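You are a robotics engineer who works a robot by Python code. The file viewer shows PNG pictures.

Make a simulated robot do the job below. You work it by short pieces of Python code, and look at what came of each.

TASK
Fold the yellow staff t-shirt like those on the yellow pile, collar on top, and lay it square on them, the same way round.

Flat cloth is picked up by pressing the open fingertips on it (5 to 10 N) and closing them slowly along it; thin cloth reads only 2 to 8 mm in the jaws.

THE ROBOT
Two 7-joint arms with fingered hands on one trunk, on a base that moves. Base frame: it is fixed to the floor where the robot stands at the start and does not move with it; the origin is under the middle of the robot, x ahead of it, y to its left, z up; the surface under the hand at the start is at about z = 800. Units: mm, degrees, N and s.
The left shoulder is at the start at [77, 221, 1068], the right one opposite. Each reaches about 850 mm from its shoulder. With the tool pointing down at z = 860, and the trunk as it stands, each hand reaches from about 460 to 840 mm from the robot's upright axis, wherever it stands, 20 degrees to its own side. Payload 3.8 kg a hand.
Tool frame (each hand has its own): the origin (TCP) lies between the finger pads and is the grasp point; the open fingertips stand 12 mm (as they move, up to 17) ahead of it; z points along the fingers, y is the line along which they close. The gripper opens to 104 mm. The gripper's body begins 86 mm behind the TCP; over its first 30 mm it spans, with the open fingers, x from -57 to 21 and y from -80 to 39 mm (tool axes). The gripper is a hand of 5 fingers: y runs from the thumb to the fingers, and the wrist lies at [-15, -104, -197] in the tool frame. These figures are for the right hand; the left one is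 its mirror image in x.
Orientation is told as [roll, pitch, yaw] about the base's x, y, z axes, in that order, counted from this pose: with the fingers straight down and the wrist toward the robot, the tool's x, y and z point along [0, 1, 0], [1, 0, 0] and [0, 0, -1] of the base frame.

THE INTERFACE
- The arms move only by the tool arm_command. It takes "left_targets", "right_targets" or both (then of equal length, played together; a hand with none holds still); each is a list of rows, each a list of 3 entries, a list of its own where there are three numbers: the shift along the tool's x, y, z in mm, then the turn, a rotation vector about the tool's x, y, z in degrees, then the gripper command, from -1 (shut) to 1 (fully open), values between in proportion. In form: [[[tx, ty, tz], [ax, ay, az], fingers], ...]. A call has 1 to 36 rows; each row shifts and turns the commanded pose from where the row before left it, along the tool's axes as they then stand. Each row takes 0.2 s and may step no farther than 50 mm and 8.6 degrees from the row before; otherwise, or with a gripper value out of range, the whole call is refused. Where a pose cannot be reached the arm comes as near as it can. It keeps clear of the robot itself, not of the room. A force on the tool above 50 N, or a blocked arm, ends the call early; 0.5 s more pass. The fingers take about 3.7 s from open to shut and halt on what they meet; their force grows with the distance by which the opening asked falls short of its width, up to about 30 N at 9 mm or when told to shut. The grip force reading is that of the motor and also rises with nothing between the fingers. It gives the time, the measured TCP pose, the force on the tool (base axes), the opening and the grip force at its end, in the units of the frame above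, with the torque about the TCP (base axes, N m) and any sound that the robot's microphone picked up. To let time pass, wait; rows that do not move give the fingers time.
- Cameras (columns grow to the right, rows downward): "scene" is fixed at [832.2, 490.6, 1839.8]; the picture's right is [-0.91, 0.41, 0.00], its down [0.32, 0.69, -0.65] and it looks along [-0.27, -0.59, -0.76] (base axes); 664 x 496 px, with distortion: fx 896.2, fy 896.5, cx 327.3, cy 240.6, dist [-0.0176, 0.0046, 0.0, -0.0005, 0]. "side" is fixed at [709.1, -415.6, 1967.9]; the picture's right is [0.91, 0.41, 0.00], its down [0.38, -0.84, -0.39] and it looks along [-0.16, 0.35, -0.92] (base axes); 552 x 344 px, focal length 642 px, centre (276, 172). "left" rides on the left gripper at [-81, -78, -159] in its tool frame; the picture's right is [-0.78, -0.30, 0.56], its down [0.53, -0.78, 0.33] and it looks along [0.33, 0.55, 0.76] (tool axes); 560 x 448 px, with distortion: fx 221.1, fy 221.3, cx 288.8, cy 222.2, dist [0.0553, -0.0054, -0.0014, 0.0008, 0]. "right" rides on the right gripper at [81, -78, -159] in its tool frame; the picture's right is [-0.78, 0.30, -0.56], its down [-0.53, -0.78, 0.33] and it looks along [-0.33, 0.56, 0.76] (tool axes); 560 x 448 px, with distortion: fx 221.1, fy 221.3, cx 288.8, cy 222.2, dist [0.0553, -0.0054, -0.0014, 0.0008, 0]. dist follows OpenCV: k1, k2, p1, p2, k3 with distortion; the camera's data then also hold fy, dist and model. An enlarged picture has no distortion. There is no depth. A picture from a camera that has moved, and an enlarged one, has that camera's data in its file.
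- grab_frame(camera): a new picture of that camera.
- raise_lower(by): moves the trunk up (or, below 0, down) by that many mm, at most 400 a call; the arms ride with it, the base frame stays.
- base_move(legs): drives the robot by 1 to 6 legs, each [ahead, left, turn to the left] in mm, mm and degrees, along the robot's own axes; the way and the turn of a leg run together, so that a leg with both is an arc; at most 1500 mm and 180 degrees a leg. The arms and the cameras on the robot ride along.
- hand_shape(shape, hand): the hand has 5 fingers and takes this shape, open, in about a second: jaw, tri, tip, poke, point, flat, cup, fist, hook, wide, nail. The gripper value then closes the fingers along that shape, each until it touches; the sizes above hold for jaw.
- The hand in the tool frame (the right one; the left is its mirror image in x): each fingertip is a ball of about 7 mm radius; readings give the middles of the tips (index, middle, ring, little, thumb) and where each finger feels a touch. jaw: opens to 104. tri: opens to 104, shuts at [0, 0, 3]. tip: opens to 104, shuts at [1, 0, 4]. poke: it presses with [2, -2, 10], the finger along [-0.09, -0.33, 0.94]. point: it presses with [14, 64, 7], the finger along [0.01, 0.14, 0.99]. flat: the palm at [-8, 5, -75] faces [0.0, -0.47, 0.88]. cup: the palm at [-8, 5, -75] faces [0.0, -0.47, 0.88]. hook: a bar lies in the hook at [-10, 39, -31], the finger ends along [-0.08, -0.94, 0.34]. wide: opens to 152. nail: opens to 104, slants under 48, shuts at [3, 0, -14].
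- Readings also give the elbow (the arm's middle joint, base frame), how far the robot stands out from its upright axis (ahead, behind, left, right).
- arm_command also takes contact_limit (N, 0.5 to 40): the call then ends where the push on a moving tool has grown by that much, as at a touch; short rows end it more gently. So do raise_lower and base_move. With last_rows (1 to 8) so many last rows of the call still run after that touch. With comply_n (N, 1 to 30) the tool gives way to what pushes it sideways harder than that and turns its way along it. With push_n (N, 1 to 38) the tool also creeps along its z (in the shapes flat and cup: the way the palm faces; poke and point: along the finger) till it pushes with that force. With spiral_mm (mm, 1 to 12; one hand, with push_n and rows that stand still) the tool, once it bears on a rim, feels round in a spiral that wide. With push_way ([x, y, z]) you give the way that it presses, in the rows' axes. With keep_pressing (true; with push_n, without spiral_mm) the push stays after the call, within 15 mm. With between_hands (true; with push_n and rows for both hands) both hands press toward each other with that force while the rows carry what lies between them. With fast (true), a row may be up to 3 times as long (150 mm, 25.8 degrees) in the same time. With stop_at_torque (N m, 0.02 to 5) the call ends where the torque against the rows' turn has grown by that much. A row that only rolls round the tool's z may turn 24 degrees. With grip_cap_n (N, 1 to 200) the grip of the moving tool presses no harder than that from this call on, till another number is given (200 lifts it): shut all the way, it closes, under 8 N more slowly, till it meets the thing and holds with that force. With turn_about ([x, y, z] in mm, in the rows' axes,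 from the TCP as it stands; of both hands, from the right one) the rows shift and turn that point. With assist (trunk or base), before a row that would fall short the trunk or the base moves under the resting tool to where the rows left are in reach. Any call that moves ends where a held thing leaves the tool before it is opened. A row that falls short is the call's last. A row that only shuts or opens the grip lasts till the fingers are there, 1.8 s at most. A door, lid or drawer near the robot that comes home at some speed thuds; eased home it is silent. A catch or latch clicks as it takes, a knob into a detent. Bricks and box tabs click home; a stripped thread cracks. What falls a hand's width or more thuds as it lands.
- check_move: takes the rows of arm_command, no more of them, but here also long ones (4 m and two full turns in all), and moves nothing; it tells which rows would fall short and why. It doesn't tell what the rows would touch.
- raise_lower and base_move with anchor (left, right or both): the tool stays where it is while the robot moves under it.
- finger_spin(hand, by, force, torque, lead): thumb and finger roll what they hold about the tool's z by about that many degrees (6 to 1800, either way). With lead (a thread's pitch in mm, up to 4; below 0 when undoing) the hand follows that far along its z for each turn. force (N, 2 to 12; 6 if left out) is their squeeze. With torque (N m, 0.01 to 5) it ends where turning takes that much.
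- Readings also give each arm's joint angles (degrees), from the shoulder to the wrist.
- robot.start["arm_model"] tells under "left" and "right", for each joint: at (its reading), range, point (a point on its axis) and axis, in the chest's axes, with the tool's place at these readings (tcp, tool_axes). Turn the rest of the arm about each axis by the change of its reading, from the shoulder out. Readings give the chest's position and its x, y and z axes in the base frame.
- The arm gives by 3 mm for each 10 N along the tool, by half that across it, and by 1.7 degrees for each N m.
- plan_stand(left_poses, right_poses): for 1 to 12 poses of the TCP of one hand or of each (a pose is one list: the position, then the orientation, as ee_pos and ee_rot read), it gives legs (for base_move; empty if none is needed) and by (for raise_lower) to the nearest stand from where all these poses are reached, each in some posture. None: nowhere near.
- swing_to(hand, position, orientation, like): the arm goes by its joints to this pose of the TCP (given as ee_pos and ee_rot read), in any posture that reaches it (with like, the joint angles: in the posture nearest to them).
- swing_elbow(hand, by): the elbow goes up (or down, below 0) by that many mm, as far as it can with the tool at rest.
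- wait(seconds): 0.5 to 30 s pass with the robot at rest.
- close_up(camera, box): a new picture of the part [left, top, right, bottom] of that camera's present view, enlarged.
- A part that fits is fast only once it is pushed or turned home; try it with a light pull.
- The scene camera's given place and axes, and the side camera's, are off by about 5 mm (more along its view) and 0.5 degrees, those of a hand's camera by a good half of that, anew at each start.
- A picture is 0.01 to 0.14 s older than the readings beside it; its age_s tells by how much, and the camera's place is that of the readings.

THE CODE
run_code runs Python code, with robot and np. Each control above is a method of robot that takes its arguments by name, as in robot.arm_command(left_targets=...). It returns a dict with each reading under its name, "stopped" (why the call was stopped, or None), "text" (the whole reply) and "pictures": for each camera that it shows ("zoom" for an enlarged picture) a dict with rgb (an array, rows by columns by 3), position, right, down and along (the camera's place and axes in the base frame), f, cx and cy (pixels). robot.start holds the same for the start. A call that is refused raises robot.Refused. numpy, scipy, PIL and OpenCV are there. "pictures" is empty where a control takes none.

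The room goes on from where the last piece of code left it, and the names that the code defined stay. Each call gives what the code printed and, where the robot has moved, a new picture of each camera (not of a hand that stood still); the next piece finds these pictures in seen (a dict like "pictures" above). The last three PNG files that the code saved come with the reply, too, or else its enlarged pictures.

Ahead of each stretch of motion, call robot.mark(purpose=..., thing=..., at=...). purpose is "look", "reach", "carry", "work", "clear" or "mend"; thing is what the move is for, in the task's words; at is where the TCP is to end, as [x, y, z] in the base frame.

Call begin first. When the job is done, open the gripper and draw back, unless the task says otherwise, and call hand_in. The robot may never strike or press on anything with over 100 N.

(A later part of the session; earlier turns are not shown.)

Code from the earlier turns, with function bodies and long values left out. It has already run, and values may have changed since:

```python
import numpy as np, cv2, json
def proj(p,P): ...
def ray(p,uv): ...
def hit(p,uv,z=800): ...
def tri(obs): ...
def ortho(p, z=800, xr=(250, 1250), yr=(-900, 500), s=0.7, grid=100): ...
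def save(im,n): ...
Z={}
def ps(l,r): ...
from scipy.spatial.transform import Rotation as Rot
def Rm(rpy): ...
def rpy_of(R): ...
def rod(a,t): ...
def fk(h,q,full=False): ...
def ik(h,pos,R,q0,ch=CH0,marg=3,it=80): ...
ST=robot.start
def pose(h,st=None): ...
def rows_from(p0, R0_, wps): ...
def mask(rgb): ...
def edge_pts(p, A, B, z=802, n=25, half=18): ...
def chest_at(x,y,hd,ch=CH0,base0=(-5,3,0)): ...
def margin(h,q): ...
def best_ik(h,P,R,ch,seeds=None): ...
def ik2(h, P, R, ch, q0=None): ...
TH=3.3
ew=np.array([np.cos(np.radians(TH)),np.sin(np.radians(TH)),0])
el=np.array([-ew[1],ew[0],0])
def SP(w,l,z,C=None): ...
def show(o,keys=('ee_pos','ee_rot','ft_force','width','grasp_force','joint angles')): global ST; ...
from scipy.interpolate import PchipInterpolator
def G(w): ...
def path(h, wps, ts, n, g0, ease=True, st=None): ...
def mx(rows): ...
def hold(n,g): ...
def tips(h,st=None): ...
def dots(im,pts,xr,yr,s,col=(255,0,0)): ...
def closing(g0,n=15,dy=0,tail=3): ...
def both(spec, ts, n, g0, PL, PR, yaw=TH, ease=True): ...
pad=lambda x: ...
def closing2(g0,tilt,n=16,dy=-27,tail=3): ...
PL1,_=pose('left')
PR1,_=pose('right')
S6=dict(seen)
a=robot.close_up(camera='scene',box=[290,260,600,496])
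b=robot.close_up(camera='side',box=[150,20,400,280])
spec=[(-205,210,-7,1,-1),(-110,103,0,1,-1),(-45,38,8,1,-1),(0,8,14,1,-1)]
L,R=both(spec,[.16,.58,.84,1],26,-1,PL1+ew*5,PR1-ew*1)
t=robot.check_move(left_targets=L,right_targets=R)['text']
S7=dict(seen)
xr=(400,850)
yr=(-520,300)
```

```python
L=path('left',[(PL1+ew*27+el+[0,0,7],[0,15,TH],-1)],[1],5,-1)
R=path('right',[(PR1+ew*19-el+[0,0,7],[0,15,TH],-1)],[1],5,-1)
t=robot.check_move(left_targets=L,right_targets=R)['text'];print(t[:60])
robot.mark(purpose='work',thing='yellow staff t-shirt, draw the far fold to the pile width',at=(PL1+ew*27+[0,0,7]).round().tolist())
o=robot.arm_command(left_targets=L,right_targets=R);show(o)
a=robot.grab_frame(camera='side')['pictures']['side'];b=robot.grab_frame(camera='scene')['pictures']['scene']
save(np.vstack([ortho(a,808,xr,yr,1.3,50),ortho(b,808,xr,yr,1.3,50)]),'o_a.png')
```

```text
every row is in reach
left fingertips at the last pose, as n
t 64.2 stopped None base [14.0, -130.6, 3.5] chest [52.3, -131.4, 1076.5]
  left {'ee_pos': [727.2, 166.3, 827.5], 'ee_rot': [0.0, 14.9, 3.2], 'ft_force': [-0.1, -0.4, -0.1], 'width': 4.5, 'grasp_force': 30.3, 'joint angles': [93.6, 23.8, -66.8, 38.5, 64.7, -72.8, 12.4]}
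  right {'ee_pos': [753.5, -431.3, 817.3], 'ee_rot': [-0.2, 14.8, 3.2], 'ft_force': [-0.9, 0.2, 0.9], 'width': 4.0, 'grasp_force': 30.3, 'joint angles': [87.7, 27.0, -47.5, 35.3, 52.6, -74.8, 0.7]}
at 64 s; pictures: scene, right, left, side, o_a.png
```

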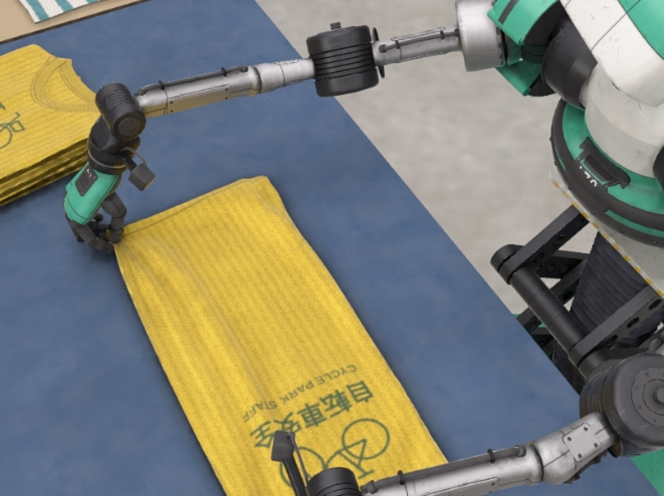

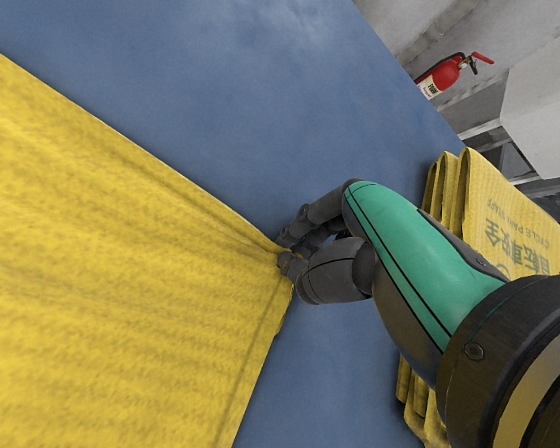

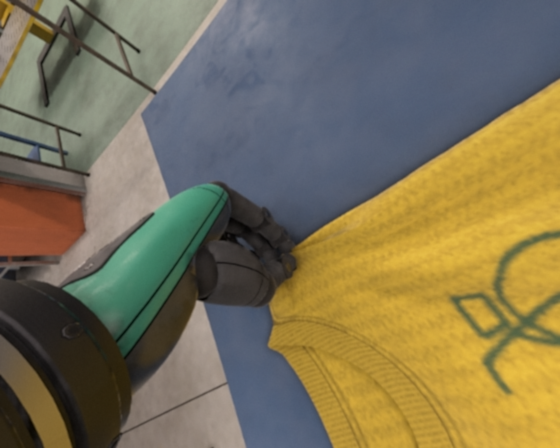

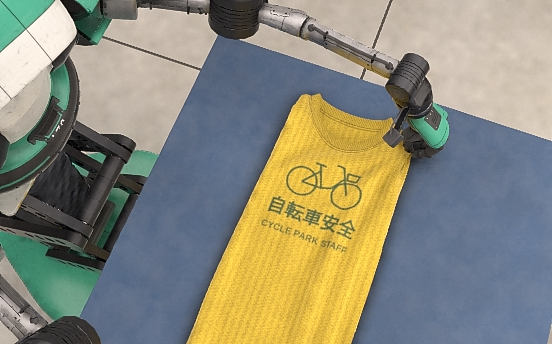

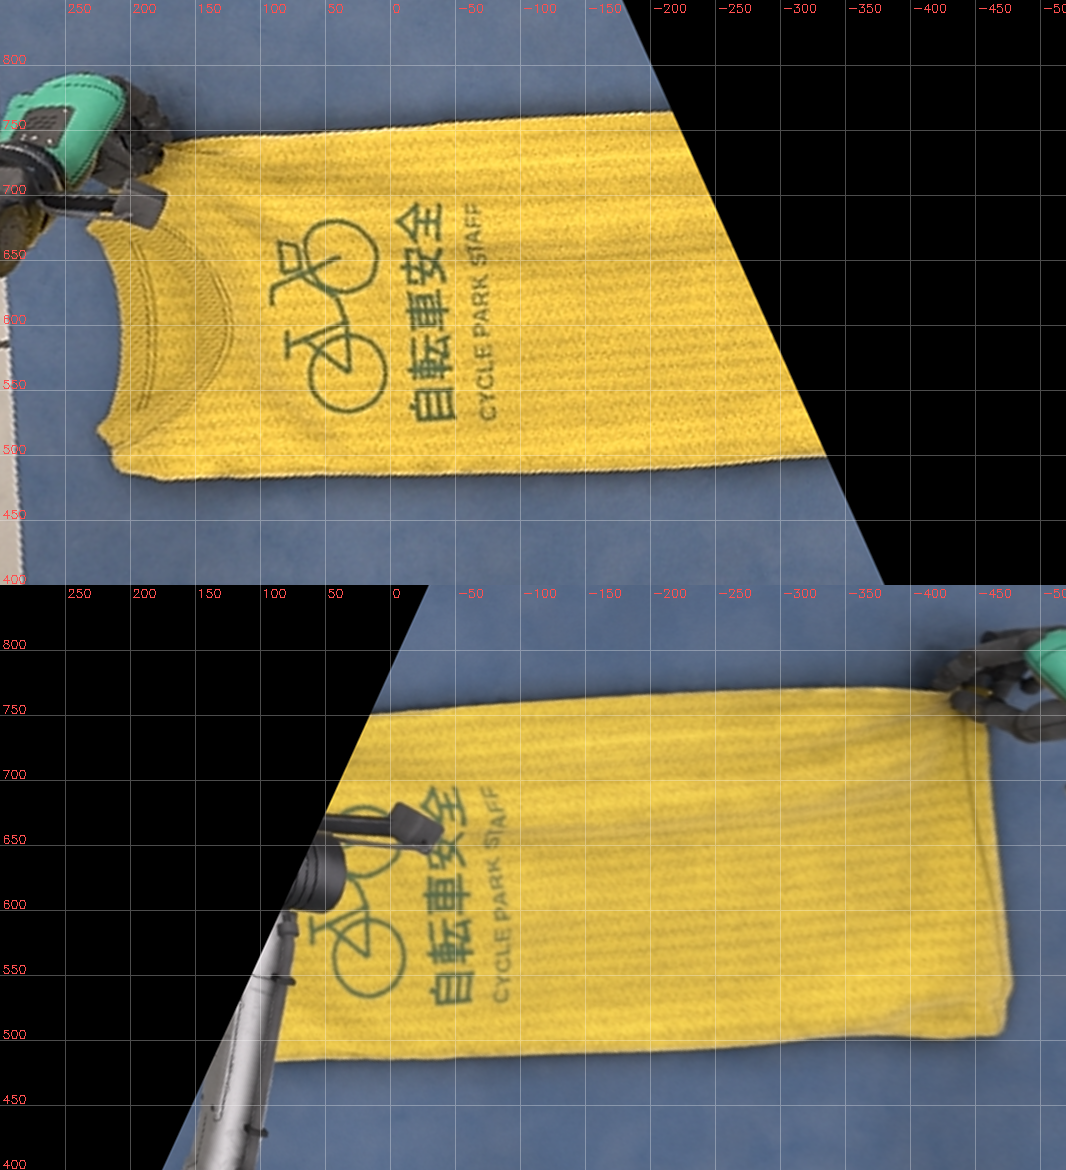

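```python
PL2,_=pose('left');PR2,_=pose('right');g=G(46)
L,R=both([(3,1,13,0,g),(20,5,4,0,g),(22,25,2,0,g),(0,85,0,0,g)],[.08,.55,.72,1],13,g,PL2,PR2,ease=False);print(mx(L),mx(R))
print(robot.check_move(left_targets=L,right_targets=R)['text'][:60])
robot.mark(purpose='clear',thing='yellow staff t-shirt, far fold',at=(PL2+[0,0,85]).round().tolist())
o=robot.arm_command(left_targets=L,right_targets=R);show(o)
a=robot.grab_frame(camera='side')['pictures']['side'];b=robot.grab_frame(camera='scene')['pictures']['scene']
save(np.vstack([ortho(a,812,xr,yr,1.3,50),ortho(b,812,xr,yr,1.3,50)]),'o_a.png')
```

```text
(np.float64(22.1), np.float64(1.8)) (np.float64(22.1), np.float64(1.7))
every row is in reach
left fingertips at the last pose, as n
t 67.5 stopped None base [14.0, -130.6, 3.5] chest [52.5, -131.3, 1077.1]
  left {'ee_pos': [727.9, 166.1, 911.4], 'ee_rot': [-0.1, 0.0, 3.4], 'ft_force': [-0.1, 0.4, 0.0], 'width': 47.3, 'grasp_force': 0.0, 'joint angles': [94.3, 38.1, -65.9, 66.0, 60.0, -69.8, 25.7]}
  right {'ee_pos': [754.1, -431.8, 901.4], 'ee_rot': [0.0, 0.1, 3.1], 'ft_force': [-0.1, -0.2, -0.1], 'width': 47.0, 'grasp_force': 0.0, 'joint angles': [82.8, 40.8, -44.9, 64.2, 53.2, -73.2, 12.1]}
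at 67 s; pictures: scene, right, left, side, o_a.png
```

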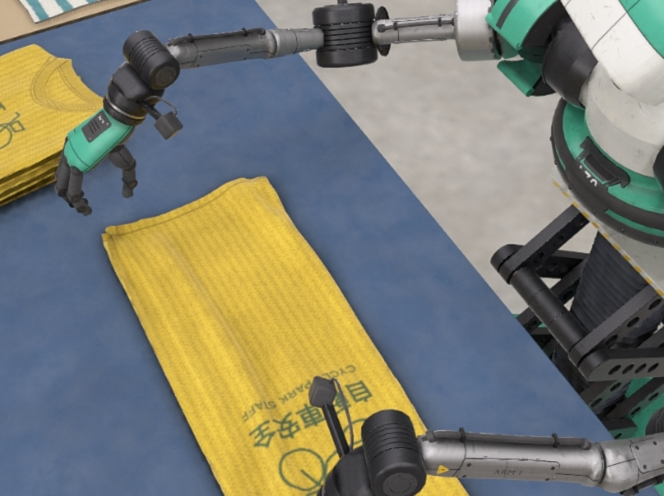

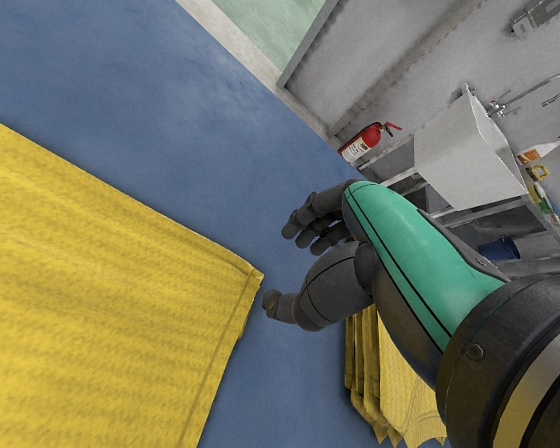

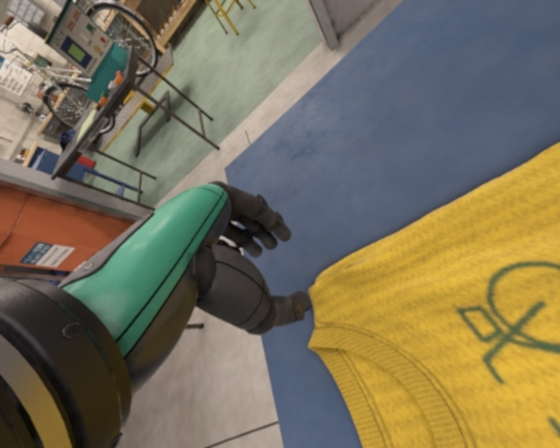

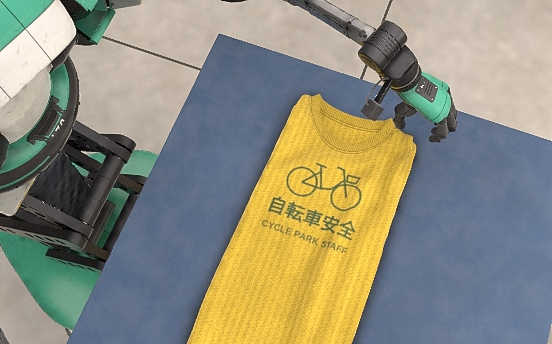

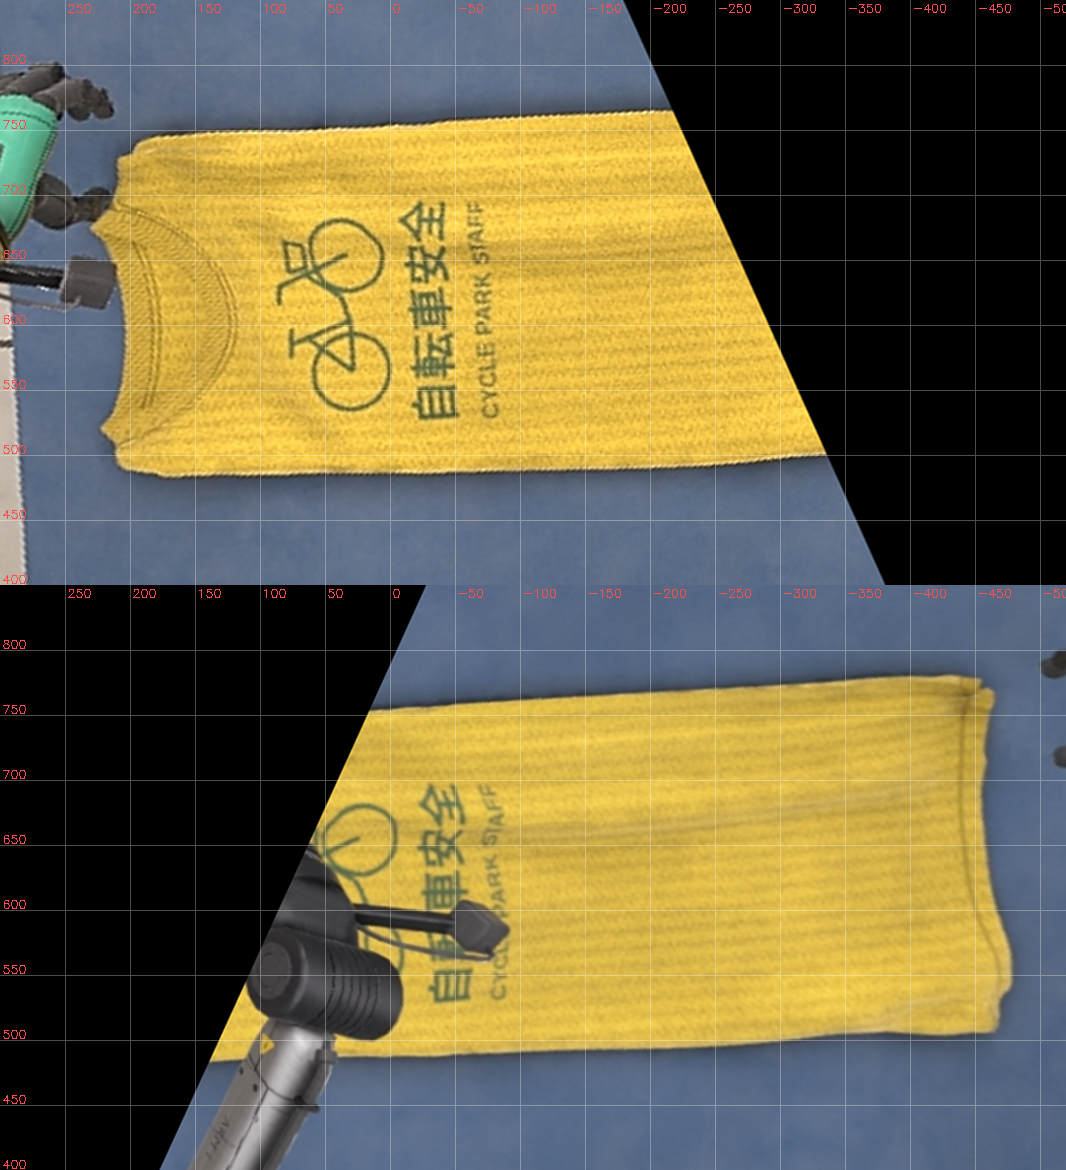

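```python
S8=dict(seen)
Z['b3']=robot.close_up(camera='scene',box=[470,130,664,400])['pictures']['zoom'];Z['b4']=robot.close_up(camera='side',box=[0,60,180,320])['pictures']['zoom']
save(Z['b3']['rgb'],'z_a.png');save(Z['b4']['rgb'],'z_b.png')
bnow=ST['robot x, y, heading'];CHN=(np.array(ST['chest position']),np.array(ST['chest axes']).T)
def chest2(x,y,hd): return chest_at(x,y,hd,CHN,bnow)
for yl,yr_ in [(-87,-87),(-87,-70)]:
    print(ps([[729,-126,820,0,0,yl]],[[523,-136,812,0,0,yr_]]).replace('\n',' '))
for d in [0,-15,-30,-45]:
    print(d,ps([[996+d,-601,888,0,-42,5]],[[1043+d,-801,880,0,-42,21]]).replace('\n',' '))
for st in [(75,-110,-5),(75,-100,-12),(60,-80,-18),(60,-110,-18),(45,-70,-25)]:
    ch=chest2(*st)
    for yaw in (-87,-72):
        a=ik2('left',(729,-126,818),Rm([0,0,-87]),ch);b=ik2('right',(523,-136,812),Rm([0,0,yaw]),ch,[100,20,-90,100,80,-100,120])
        print(st,yaw,'L',a[0].round(),round(a[1],1),round(a[3]),'R',b[0].round(),round(b[1],1),round(b[3]),b[2].round())
```

```text
legs: [[150.0, -75.0, 0.0]] by: 0.0
legs: [[150.0, -150.0, 0.0]] by: 0.0
0 legs: [[150.0, -525.0, 0.0]] by: 0.0
-15 legs: [[150.0, -525.0, 0.0]] by: 0.0
-30 legs: [[150.0, -525.0, 0.0]] by: 0.0
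-45 legs: [[150.0, -525.0, 0.0]] by: 0.0
(75, -110, -5) -87 L [ 87.  19. -66.  52.  96. -73. -56.] 0.0 40 R [ 125.   -6. -121.   89.  106.  -96.  166.] 0.1 6 [ 408. -309. 1161.]
(75, -110, -5) -72 L [ 87.  19. -66.  52.  96. -73. -56.] 0.0 40 R [ 125.   -2. -118.   96.   96.  -95.  158.] 0.1 14 [ 410. -327. 1160.]
(75, -100, -12) -87 L [ 84.  31. -64.  64.  96. -71. -50.] 0.0 44 R [ 121.  -11. -116.   83.  101.  -99.  161.] 0.1 11 [ 386. -311. 1141.]
(75, -100, -12) -72 L [ 84.  31. -64.  64.  96. -71. -50.] 0.0 44 R [ 121.   -8. -115.   91.   92.  -97.  153.] 0.1 15 [ 387. -328. 1144.]
(60, -80, -18) -87 L [ 83.  37. -62.  65.  96. -70. -49.] 0.0 45 R [ 117.  -15. -113.   76.   94. -102.  154.] 0.1 8 [ 352. -304. 1119.]
(60, -80, -18) -72 L [ 83.  37. -62.  65.  96. -70. -49.] 0.0 45 R [ 117.  -11. -112.   84.   86.  -99.  146.] 0.1 12 [ 351. -324. 1124.]
(60, -110, -18) -87 L [ 82.  41. -61.  68.  97. -71. -51.] 0.0 44 R [ 114.  -20. -110.   70.   92. -105.  154.] 0.1 3 [ 352. -310. 1104.]
(60, -110, -18) -72 L [ 82.  41. -61.  68.  97. -71. -51.] 0.0 44 R [ 115.  -16. -109.   79.   85. -101.  146.] 0.1 7 [ 353. -329. 1111.]
(45, -70, -25) -87 L [ 80.  46. -59.  68.  96. -70. -48.] 0.0 45 R [ 109.  -22. -107.   64.   83. -106.  145.] 0.2 1 [ 312. -290. 1085.]
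(45, -70, -25) -72 L [ 80.  46. -59.  68.  96. -70. -48.] 0.0 45 R [ 111.  -18. -107.   74.   77. -101.  137.] 0.1 5 [ 312. -314. 1093.]
at 67 s; pictures: scene, side, z_a.png, z_b.png
```

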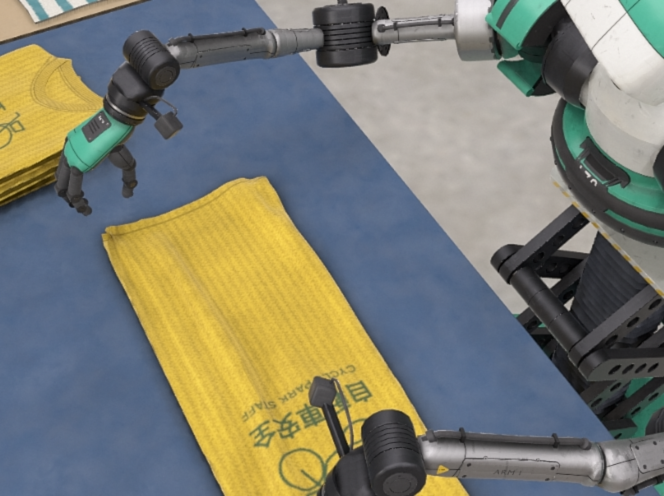

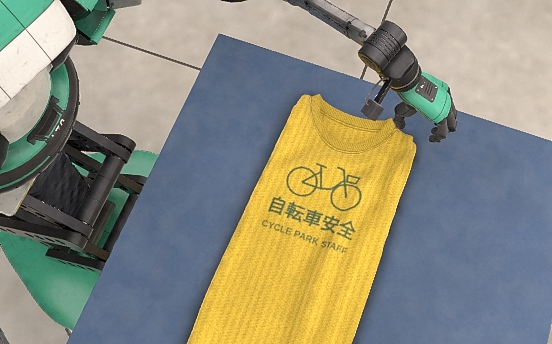

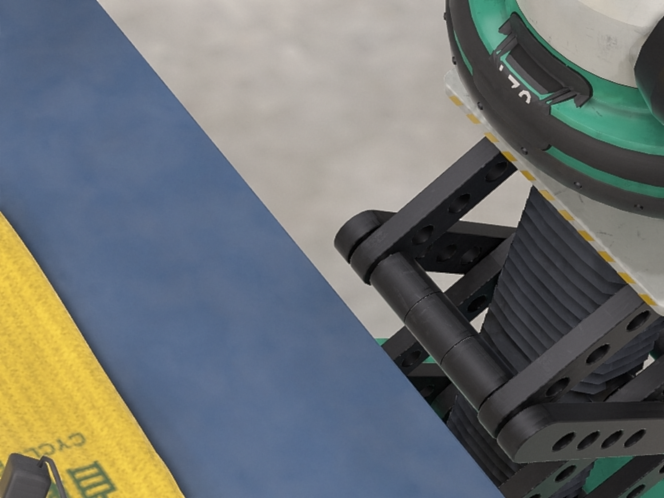

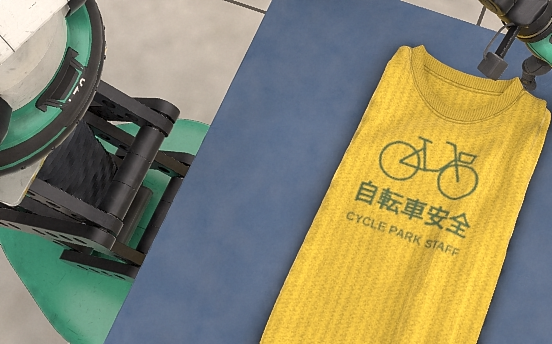

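```python
def rel(X): 
    c,s=np.cos(np.radians(bnow[2])),np.sin(np.radians(bnow[2]));d=X[:2]-np.array(bnow[:2]);return np.round([c*d[0]+s*d[1],-s*d[0]+c*d[1],X[2]])
for nm,a,b in [('right pivot',(360,238),(108,243)),('left pivot',(522,436),(166,112)),('plate corner',(446,80),(18,207))]:
    X,e=tri([(Z['b3'],a),(Z['b4'],b)]);print(nm,rel(X),e)
for z in (780,820,860,900):
    print(z,'plate edge',rel(hit(Z['b3'],(450,95),z)),rel(hit(Z['b3'],(658,305),z)),'ring',[rel(hit(Z['b4'],uv,z)) for uv in [(104,40),(85,110),(45,160)]])
```

```text
right pivot [ 164. -115.  690.] [array([-5.1,  2.2]), array([-2.5, -1.9])]
left pivot [158. 118. 689.] [array([ 3.9, -1.7]), array([1.6, 1.4])]
plate corner [  82. -138.  834.] [array([-1.8,  0.9]), array([-0.9, -0.7])]
780 plate edge [  46. -159.  780.] [ 42. 107. 780.] ring [array([ 43., 167., 780.]), array([ 73.,  46., 780.]), array([ 56., -49., 780.])]
820 plate edge [  77. -132.  820.] [ 73. 124. 820.] ring [array([ 64., 151., 820.]), array([ 93.,  34., 820.]), array([ 77., -59., 820.])]
860 plate edge [ 107. -104.  860.] [104. 142. 860.] ring [array([ 86., 134., 860.]), array([114.,  21., 860.]), array([ 98., -68., 860.])]
900 plate edge [138. -77. 900.] [134. 159. 900.] ring [array([107., 117., 900.]), array([134.,   9., 900.]), array([119., -77., 900.])]
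at 67 s; pictures: none, as the robot has not moved
```

```python
def Rz(a): return Rot.from_euler('z',a,degrees=True).as_matrix()
def to_now(P,R,st,now):
    M=Rz(now[2]-st[2]);return M@(np.array(P,float)-[st[0],st[1],0])+[now[0],now[1],0],M@R
def pair(c,ang,z,pit,toe=(8,11),half=106,dz=8):
    # ang: the way the hands point; the left hand is on the left of it
    v=Rz(ang)@np.array([0,1.,0]);c=np.array([c[0],c[1],z],float)
    return (c+half*v+[0,0,dz],Rm([0,pit,ang-toe[0]])),(c-half*v,Rm([0,pit,ang+toe[1]]))
def dry(seq,st):
    now=ST['robot x, y, heading'];rows=[]
    for i,h in enumerate(('left','right')):
        p0,Rs=pose(h);rows.append(rows_from(p0,Rs,[to_now(*s[i],st,now)+(0,) for s in seq]))
    return robot.check_move(left_targets=rows[0],right_targets=rows[1])['text'].split('left fingertips')[0]
st3=(80,-105,-8);c3=(625,-131)
seq=[pair(c3,-87,880,0),pair(c3,-87,812,0),pair(c3,-87,900,0),pair(c3,-85,1000,-3),pair(c3,-75,1100,-10),pair(c3,-60,1170,-20),pair(c3,-30,1210,-28),pair(c3,3,1215,-30)]
print(dry(seq,st3))
ch=chest2(*st3);ql=None;qr=[100,20,-90,100,80,-100,120]
for s in seq:
    a=ik2('left',*s[0],ch,ql);b=ik2('right',*s[1],ch,qr);ql,qr=a[0],b[0]
    print('L',a[0].round(),round(a[1],1),round(a[3]),'R',b[0].round(),round(b[1],1),round(b[3]),b[2].round())
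```

```text
every row is in reach

L [ 96.  22. -69.  53. 105. -80. -59.] 0.0 35 R [ 136.   -5. -116.   95.  107.  -96.  155.] 0.1 17 [ 380. -323. 1211.]
L [ 88.  22. -67.  52. 100. -76. -63.] 0.0 39 R [ 125.   -6. -117.   94.   98.  -96.  159.] 0.1 13 [ 403. -323. 1158.]
L [ 98.  22. -70.  53. 106. -81. -58.] 0.0 34 R [ 139.   -4. -115.   95.  109.  -97.  153.] 0.1 18 [ 373. -324. 1224.]
L [108.  22. -69.  49. 111. -86. -54.] 0.0 29 R [ 150.   -3. -112.   91.  115. -104.  143.] 0.1 11 [ 336. -323. 1271.]
L [114.  26. -64.  52. 112. -86. -42.] 0.0 29 R [ 160.   -0. -109.   89.  110. -110.  126.] 0.1 5 [ 298. -333. 1304.]
L [112.  36. -55.  68. 105. -78. -23.] 0.0 37 R [ 162.    8. -103.   94.   95. -111.  109.] 0.1 4 [ 279. -370. 1315.]
L [116.  53. -57.  99.  84. -69.  20.] 0.0 45 R [148.  30. -87. 109.  69. -99.  83.] 0.0 16 [ 296. -482. 1258.]
L [136.  53. -74. 116.  65. -91.  62.] 0.0 24 R [122.  42. -65. 106.  67. -74.  46.] 0.0 38 [ 318. -541. 1156.]
at 67 s; pictures: scene, side
```

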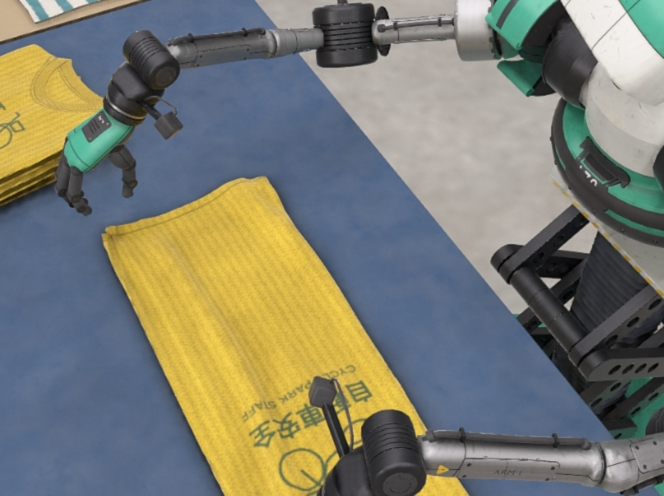

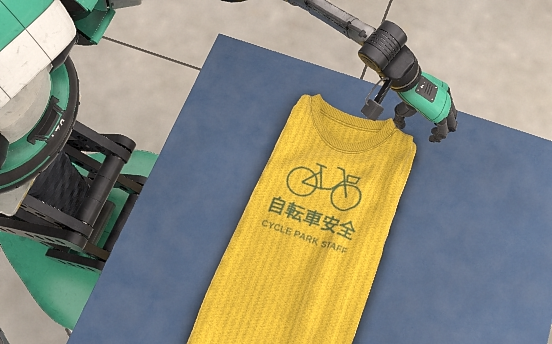

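```python
robot.mark(purpose='reach',thing='yellow staff t-shirt, both edges at mid-length',at=[730,-125,820])
o=robot.base_move(legs=[[65,28,-11.5]]);show(o,('ee_pos','ee_rot'))
g=G(74)
(a1,b1),(a2,b2)=pair(c3,-87,905,0),pair(c3,-87,848,0)
L=path('left',[(a1[0]+[5,25,0],Rm([0,0,-84]),g),(a2[0],a2[1],g)],[.72,1],18,G(46))
R=path('right',[(b1[0]+[15,-45,0],Rm([0,0,-66]),g),(b2[0],b2[1],g)],[.72,1],18,G(46))
print(mx(L),mx(R));t=robot.check_move(left_targets=L,right_targets=R)['text'];print(t[:300])
if t.startswith('every'):
    o=robot.arm_command(left_targets=L,right_targets=R);show(o)
```

```text
t 69.1 stopped None base [76.9, -108.1, -8.0] chest [119.2, -113.9, 1076.9]
  left {'ee_pos': [840.3, 42.8, 910.4], 'ee_rot': [-0.1, 0.2, -8.1]}
  right {'ee_pos': [746.5, -548.1, 900.4], 'ee_rot': [0.0, 0.2, -8.3]}
(np.float64(17.8), np.float64(7.3)) (np.float64(42.9), np.float64(5.6))
every row is in reach
left fingertips at the last pose, as now bent (base frame): [[721.0, -155.0, 853.0], [738.0, -157.0, 853.0], [755.0, -158.0, 857.0], [770.0, -162.0, 869.0], [732.0, -94.0, 854.0]]
right fingertips at the last pose, as now bent (base frame): [[532.0, -164.0, 845.0], [515.0, -168
t 73.4 stopped None base [76.9, -108.0, -8.0] chest [118.3, -113.7, 1076.8]
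  left {'ee_pos': [729.6, -125.3, 855.7], 'ee_rot': [0.0, -0.2, -94.8], 'ft_force': [0.2, 0.6, -0.2], 'width': 72.2, 'grasp_force': 0.0, 'joint angles': [88.0, 21.3, -59.6, 54.4, 95.6, -81.2, -59.5]}
  right {'ee_pos': [518.7, -136.1, 848.9], 'ee_rot': [0.1, -0.2, -76.2], 'ft_force': [-0.4, -0.4, 0.4], 'width': 72.9, 'grasp_force': 0.0, 'joint angles': [122.4, -1.8, -109.5, 94.7, 94.7, -104.2, 158.7]}
at 73 s; pictures: scene, right, left, side
```

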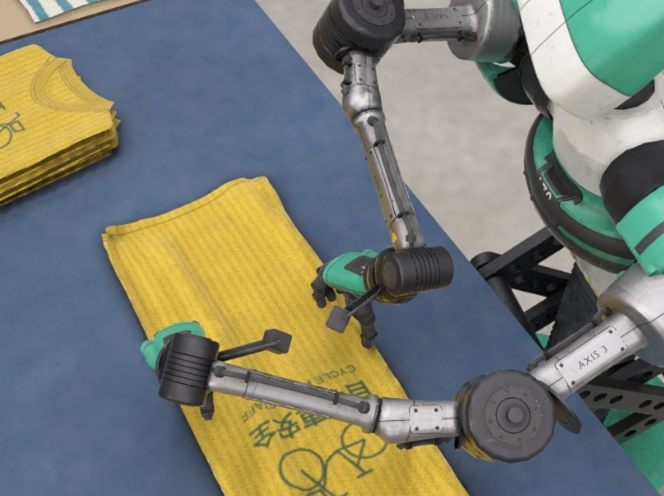

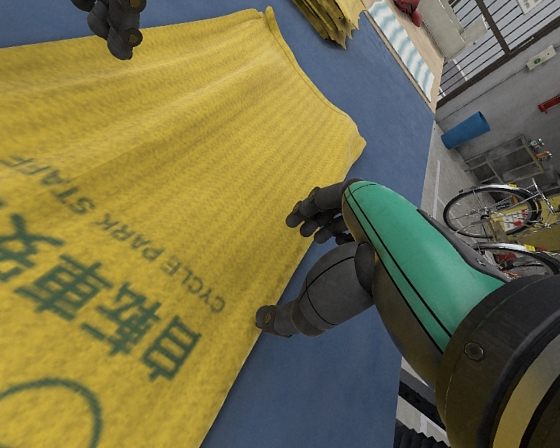

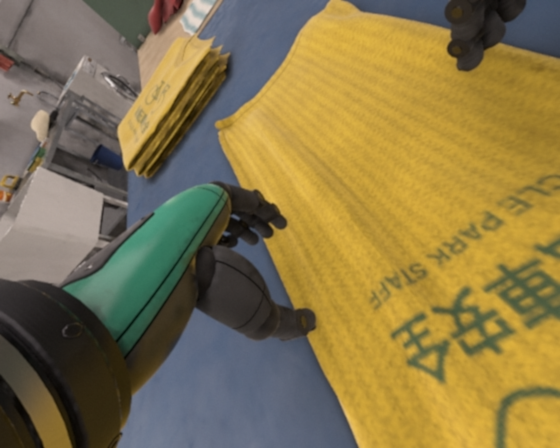

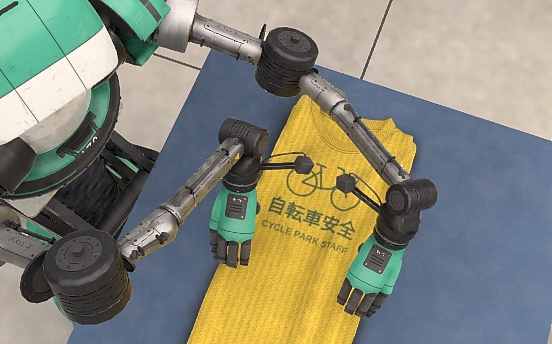

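```python
S9=dict(seen)
yr2=(-260,0)
a=dots(ortho(S9['left'],815,(640,820),yr2,2.5,50),tips('left'),(640,820),yr2,2.5)
b=dots(ortho(S9['right'],810,(440,620),yr2,2.5,50),tips('right'),(440,620),yr2,2.5)
save(np.vstack([a,b]),'o_t.png')
Z['pl']=robot.close_up(camera='left',box=[90,20,270,190])['pictures']['zoom'];save(Z['pl']['rgb'],'z_pl.png')
Z['tb']=robot.close_up(camera='right',box=[290,0,500,170])['pictures']['zoom'];save(Z['tb']['rgb'],'z_tb.png')
```

```text
at 73 s; pictures: o_t.png, z_pl.png, z_tb.png
```

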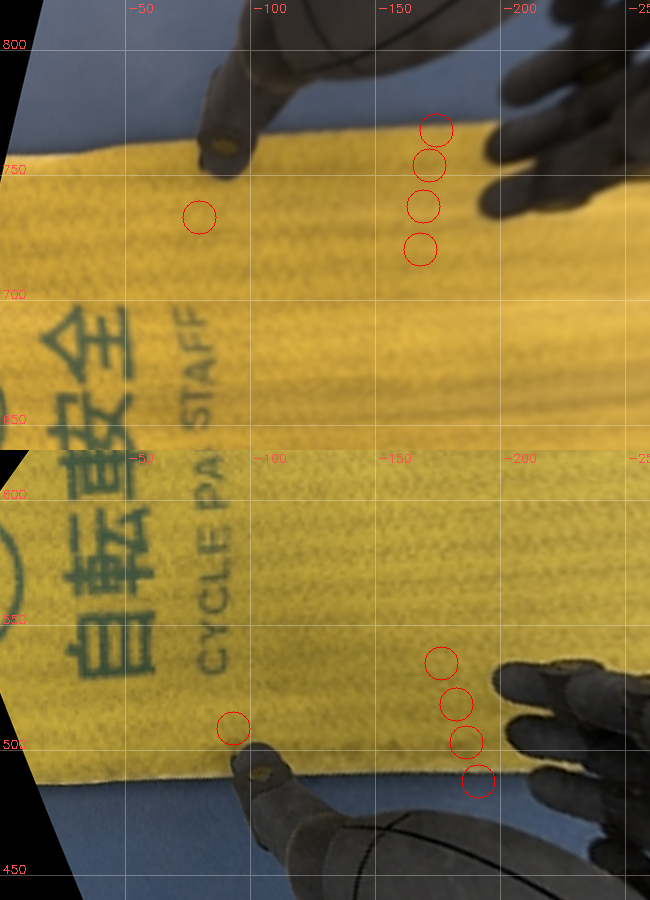

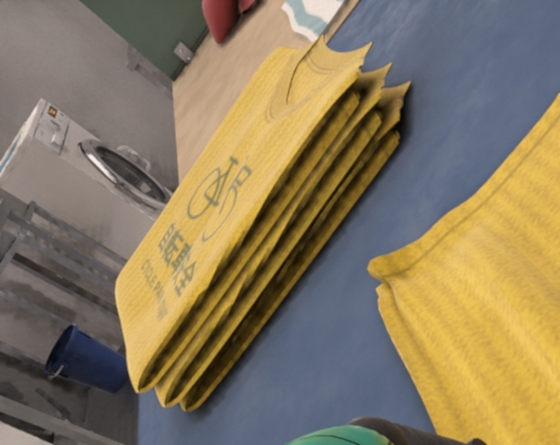

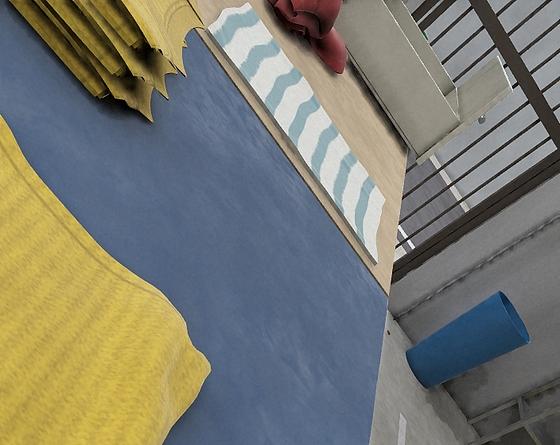

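```python
print('collar tip L',tri([(Z['pl'],(372,42)),(Z['pile'],(485,99))]),'\nbottom tip',tri([(Z['pl'],(410,81)),(Z['pile'],(516,181)),(Z['tb'],(152,121))]))
print('far-left',tri([(Z['pl'],(140,392)),(Z['pf4'],(268,44)),(Z['pf'],(167,55))]))
print('hem corner bottom',tri([(Z['pl'],(399,143)),(Z['pile'],(474,336))]))
g=G(74)
pl,Rl=pose('left');pr,Rr=pose('right')
L=path('left',[([730,-137.5,837],Rl,g)],[1],3,g,ease=False)+hold(5,g);R=path('right',[([522,-146,829],Rr,g)],[1],3,g,ease=False)+hold(5,g)
robot.mark(purpose='work',thing='yellow staff t-shirt, pinch both edges at mid-length',at=[730,-137,821])
o=robot.arm_command(left_targets=L[:3],right_targets=R[:3])
o=robot.arm_command(left_targets=L[3:],right_targets=R[3:],push_n=7);show(o,('ee_pos','ee_rot','ft_force','wrist_torque','width'))
for h in ('left','right'):
    p,Rt=pose(h);F=Rt.T@np.array(o[h+'_ft_force']);T=Rt.T@np.array(o[h+'_wrist_torque']);print(h,'contact at tool x,y',round(-T[1]/F[2]*1000),round(T[0]/F[2]*1000))
```

```text
collar tip L (array([ 680.59306701, -686.04279038,  858.2202351 ]), [array([-2.,  5.]), array([ 9.4, -5.7])]) 
bottom tip (array([ 674.85602919, -692.05837574,  813.04710731]), [array([3.8, 6.5]), array([10.5, -9.6]), array([ 0.1, -6.7])])
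far-left (array([1001.65361798, -558.39488363,  854.50995545]), [array([15.6,  3.4]), array([10.3, -2.5]), array([  8.8, -10.1])])
hem corner bottom (array([ 713.52746288, -609.55675486,  819.57659418]), [array([-1.7,  5.4]), array([ 9.3, -7.4])])
t 75.8 stopped None base [76.9, -108.0, -8.0] chest [118.3, -113.8, 1076.8]
  left {'ee_pos': [730.3, -136.7, 822.7], 'ee_rot': [0.0, -0.2, -94.8], 'ft_force': [0.3, 0.2, 0.6], 'wrist_torque': [-0.07, 0.04, 0.0], 'width': 72.2}
  right {'ee_pos': [522.8, -145.6, 817.2], 'ee_rot': [0.1, -0.2, -76.1], 'ft_force': [-0.1, -0.3, 0.6], 'wrist_torque': [0.06, 0.01, 0.01], 'width': 72.9}
left contact at tool x,y -57 122
right contact at tool x,y 8 -101
at 76 s; pictures: scene, right, left, side
```

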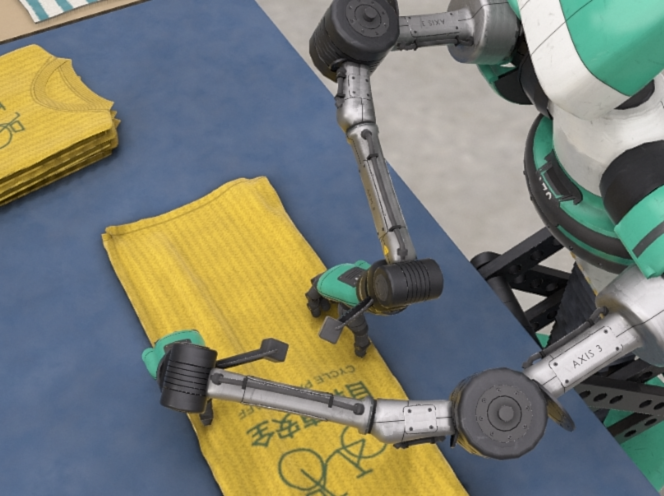

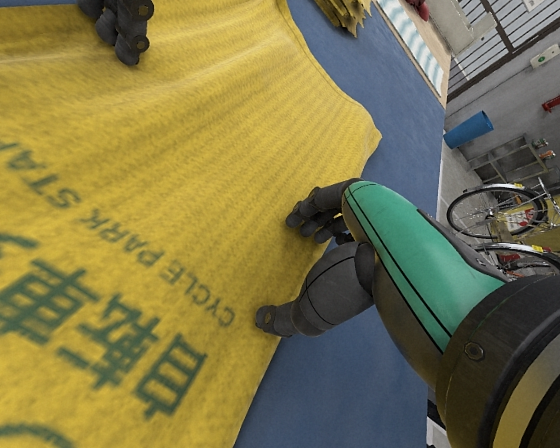

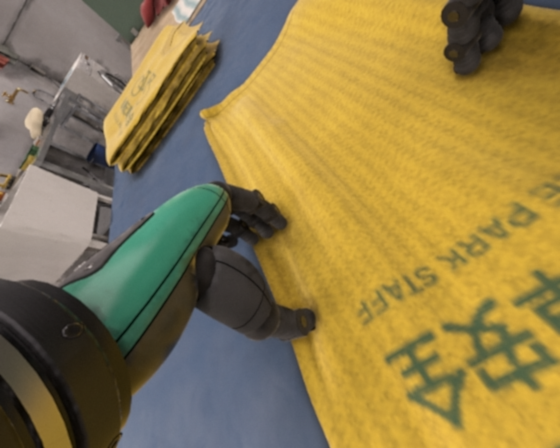

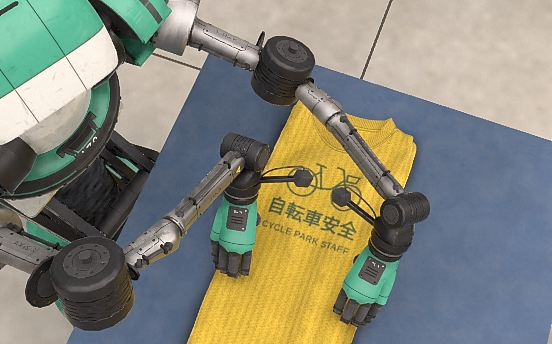

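```python
o=robot.arm_command(left_targets=[[[0,0,0],[-0.7,0,0],g]]+hold(3,g),right_targets=[[[0,0,0],[0.7,0,0],g]]+hold(3,g),push_n=7);show(o,('ee_pos','ee_rot','ft_force','wrist_torque','width'))
for h in ('left','right'):
    p,Rt=pose(h);F=Rt.T@np.array(o[h+'_ft_force']);T=Rt.T@np.array(o[h+'_wrist_torque']);print(h,'contact at tool x,y',round(-T[1]/F[2]*1000),round(T[0]/F[2]*1000))
```

```text
t 77.2 stopped None base [76.9, -108.0, -8.0] chest [117.0, -113.3, 1077.0]
  left {'ee_pos': [729.9, -137.8, 820.5], 'ee_rot': [0.1, -1.4, -94.9], 'ft_force': [0.5, 1.7, 7.2], 'wrist_torque': [-0.36, 0.1, -0.02], 'width': 74.3}
  right {'ee_pos': [522.0, -146.0, 813.7], 'ee_rot': [0.0, 0.0, -76.1], 'ft_force': [0.8, -0.2, 7.7], 'wrist_torque': [-0.25, -0.01, 0.06], 'width': 73.6}
left contact at tool x,y -10 51
right contact at tool x,y -7 32
at 77 s; pictures: scene, right, side
```

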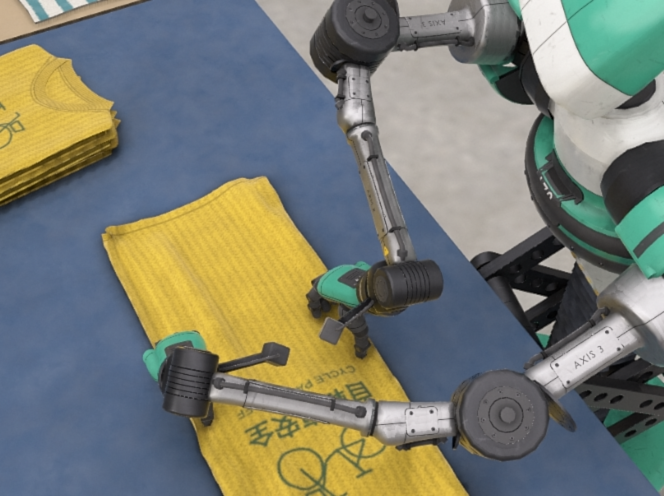

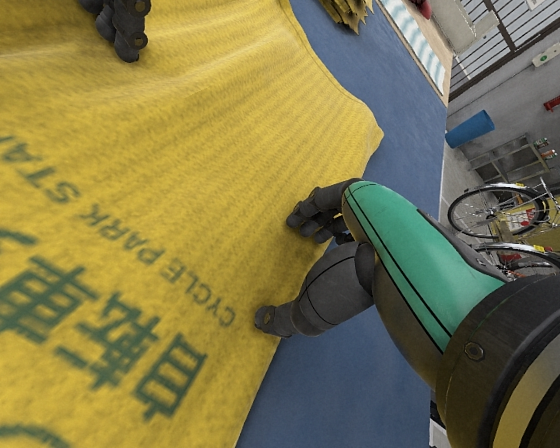

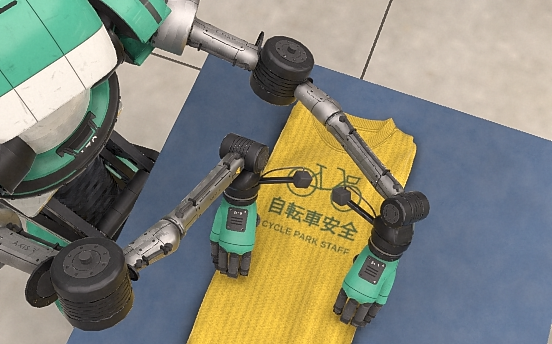

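```python
o=robot.arm_command(left_targets=closing2(g,-1.5,n=20,dy=-5),right_targets=closing2(g,-0.8,n=20,dy=-5),push_n=7);show(o,('ee_pos','ee_rot','ft_force','width','grasp_force','fingertips'))
a=robot.close_up(camera='side',box=[180,180,420,330]);b=robot.close_up(camera='scene',box=[130,250,400,452])
```

```text
t 92.4 stopped None base [76.9, -108.0, -8.0] chest [116.8, -113.8, 1076.9]
  left {'ee_pos': [730.4, -134.1, 820.7], 'ee_rot': [0.2, -2.6, -94.8], 'ft_force': [1.9, -0.3, 7.4], 'width': 6.3, 'grasp_force': 30.2, 'fingertips': [[-10.5, 11.1, 4.1], [11.0, 10.4, 2.9], [28.6, 6.2, 0.3], [42.4, 7.7, -11.6], [-2.9, -5.5, 1.1]]}
  right {'ee_pos': [520.0, -142.1, 813.3], 'ee_rot': [0.1, -0.2, -76.1], 'ft_force': [-2.3, -0.7, 8.5], 'width': 6.8, 'grasp_force': 30.3, 'fingertips': [[7.7, 11.6, 3.9], [-9.5, 11.4, 3.3], [-26.9, 6.4, 0.3], [-42.6, 6.2, -12.0], [3.3, -5.7, 1.0]]}
at 93 s; pictures: scene, right, left, side, 127_zoom.png, 128_zoom.png
```

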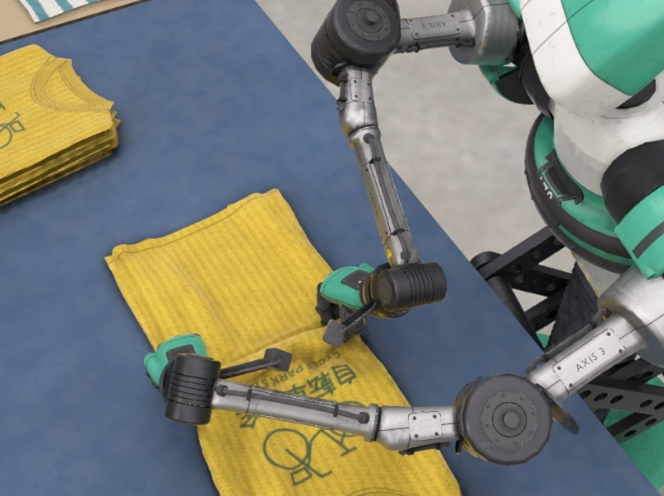

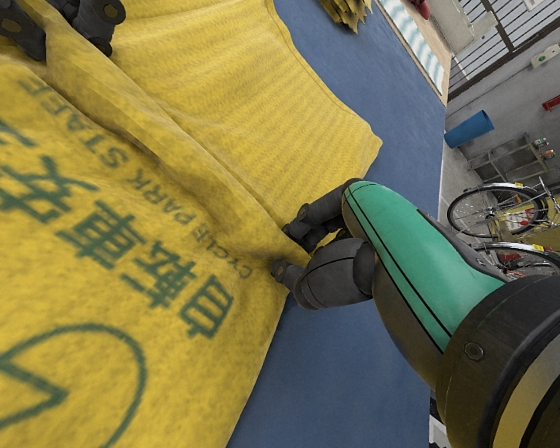

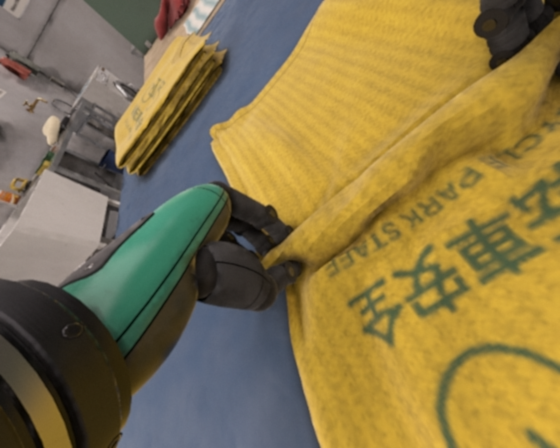

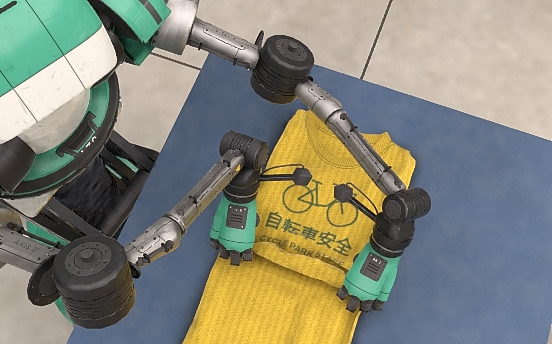

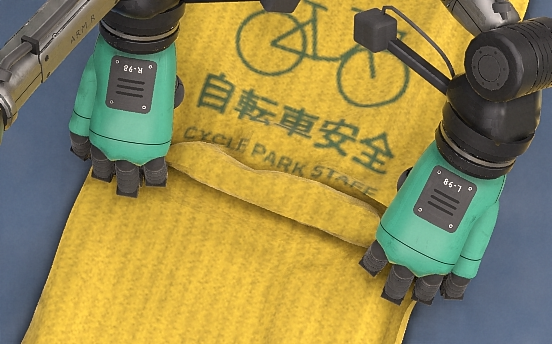

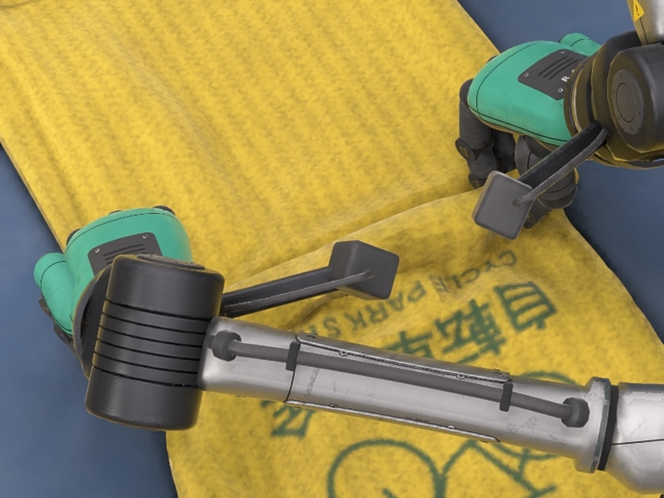

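```python
def ppath(keys,ts,n,g=-1,half=105.2,ease=True):
    # keys: [(cx,cy,z,ang,pitch,toeL,toeR,dz)], first = present
    T=np.r_[0,ts];f=PchipInterpolator(T,np.array(keys,float));u=np.arange(1,n+1)/n
    if ease:u=np.clip(0.55*u+0.45*(1-np.cos(np.pi*u))/2,0,1)
    S=[pair(k[:2],k[3],k[2],k[4],(k[5],k[6]),half,k[7]) for k in f(u)]
    gs=np.broadcast_to(g,n)
    return [rows_from(*pose(h),[s[i]+(x,) for s,x in zip(S,gs)]) for i,h in enumerate(('left','right'))]
def now_key(pit,dz=None):
    pl,_=pose('left');pr,_=pose('right');d=pl-pr;ang=np.degrees(np.arctan2(d[1],d[0]))-90;c=(pl+pr)/2
    return (c[0],c[1],pr[2],ang,pit,ang-ST['left_ee_rot'][2],ST['right_ee_rot'][2]-ang,d[2])
k0=now_key(-1);print(np.round(k0,1))
keys=[k0,(625,-138,900,-87,-1,7,12,7.5),(622,-140,1020,-84,-3,7,12,7.5),(616,-150,1125,-72,-10,7,12,7.5),(600,-195,1195,-45,-22,8,12,7.5),(572,-275,1218,-12,-29,9,11,7.5),(557,-310,1220,3,-30,9,11,7.5)]
L,R=ppath(keys,[.14,.31,.48,.67,.88,1],36);print(mx(L),mx(R))
t=robot.check_move(left_targets=L,right_targets=R)['text'];print(t[:400])
if t.startswith('every'):
    robot.mark(purpose='carry',thing='yellow staff t-shirt, doubled at its middle',at=[552,-205,1227])
    o=robot.arm_command(left_targets=L,right_targets=R);show(o)
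```

```text
[ 625.2 -138.1  813.3  -87.8   -1.     7.    11.7    7.4]
(np.float64(22.6), np.float64(5.7)) (np.float64(23.2), np.float64(5.9))
every row is in reach
left fingertips at the last pose, as now bent (base frame): [[562.0, -218.0, 1224.0], [564.0, -197.0, 1224.0], [559.0, -179.0, 1225.0], [557.0, -164.0, 1236.0], [549.0, -209.0, 1219.0]]
right fingertips at the last pose, as now bent (base frame): [[575.0, -405.0, 1219.0], [578.0, -422.0, 1219.0], [578.0, -440.0, 1219.0], [575.0, -457.0, 1230.0], [559.0, -414.0, 1212.0]]
t 102.6 stopped None base [76.9, -108.0, -8.0] chest [118.4, -113.8, 1077.1]
  left {'ee_pos': [551.9, -206.6, 1221.7], 'ee_rot': [0.5, -30.0, -6.4], 'ft_force': [-0.1, 0.4, -1.0], 'width': 4.0, 'grasp_force': 29.5, 'joint angles': [134.8, 18.0, -69.8, 105.4, 57.9, -106.6, 77.4]}
  right {'ee_pos': [565.0, -415.2, 1215.8], 'ee_rot': [0.1, -29.8, 14.1], 'ft_force': [-0.4, 0.1, -0.2], 'width': 3.1, 'grasp_force': 30.2, 'joint angles': [141.3, 74.6, -82.9, 111.8, 93.6, -62.8, 23.0]}
at 103 s; pictures: scene, right, left, side
```

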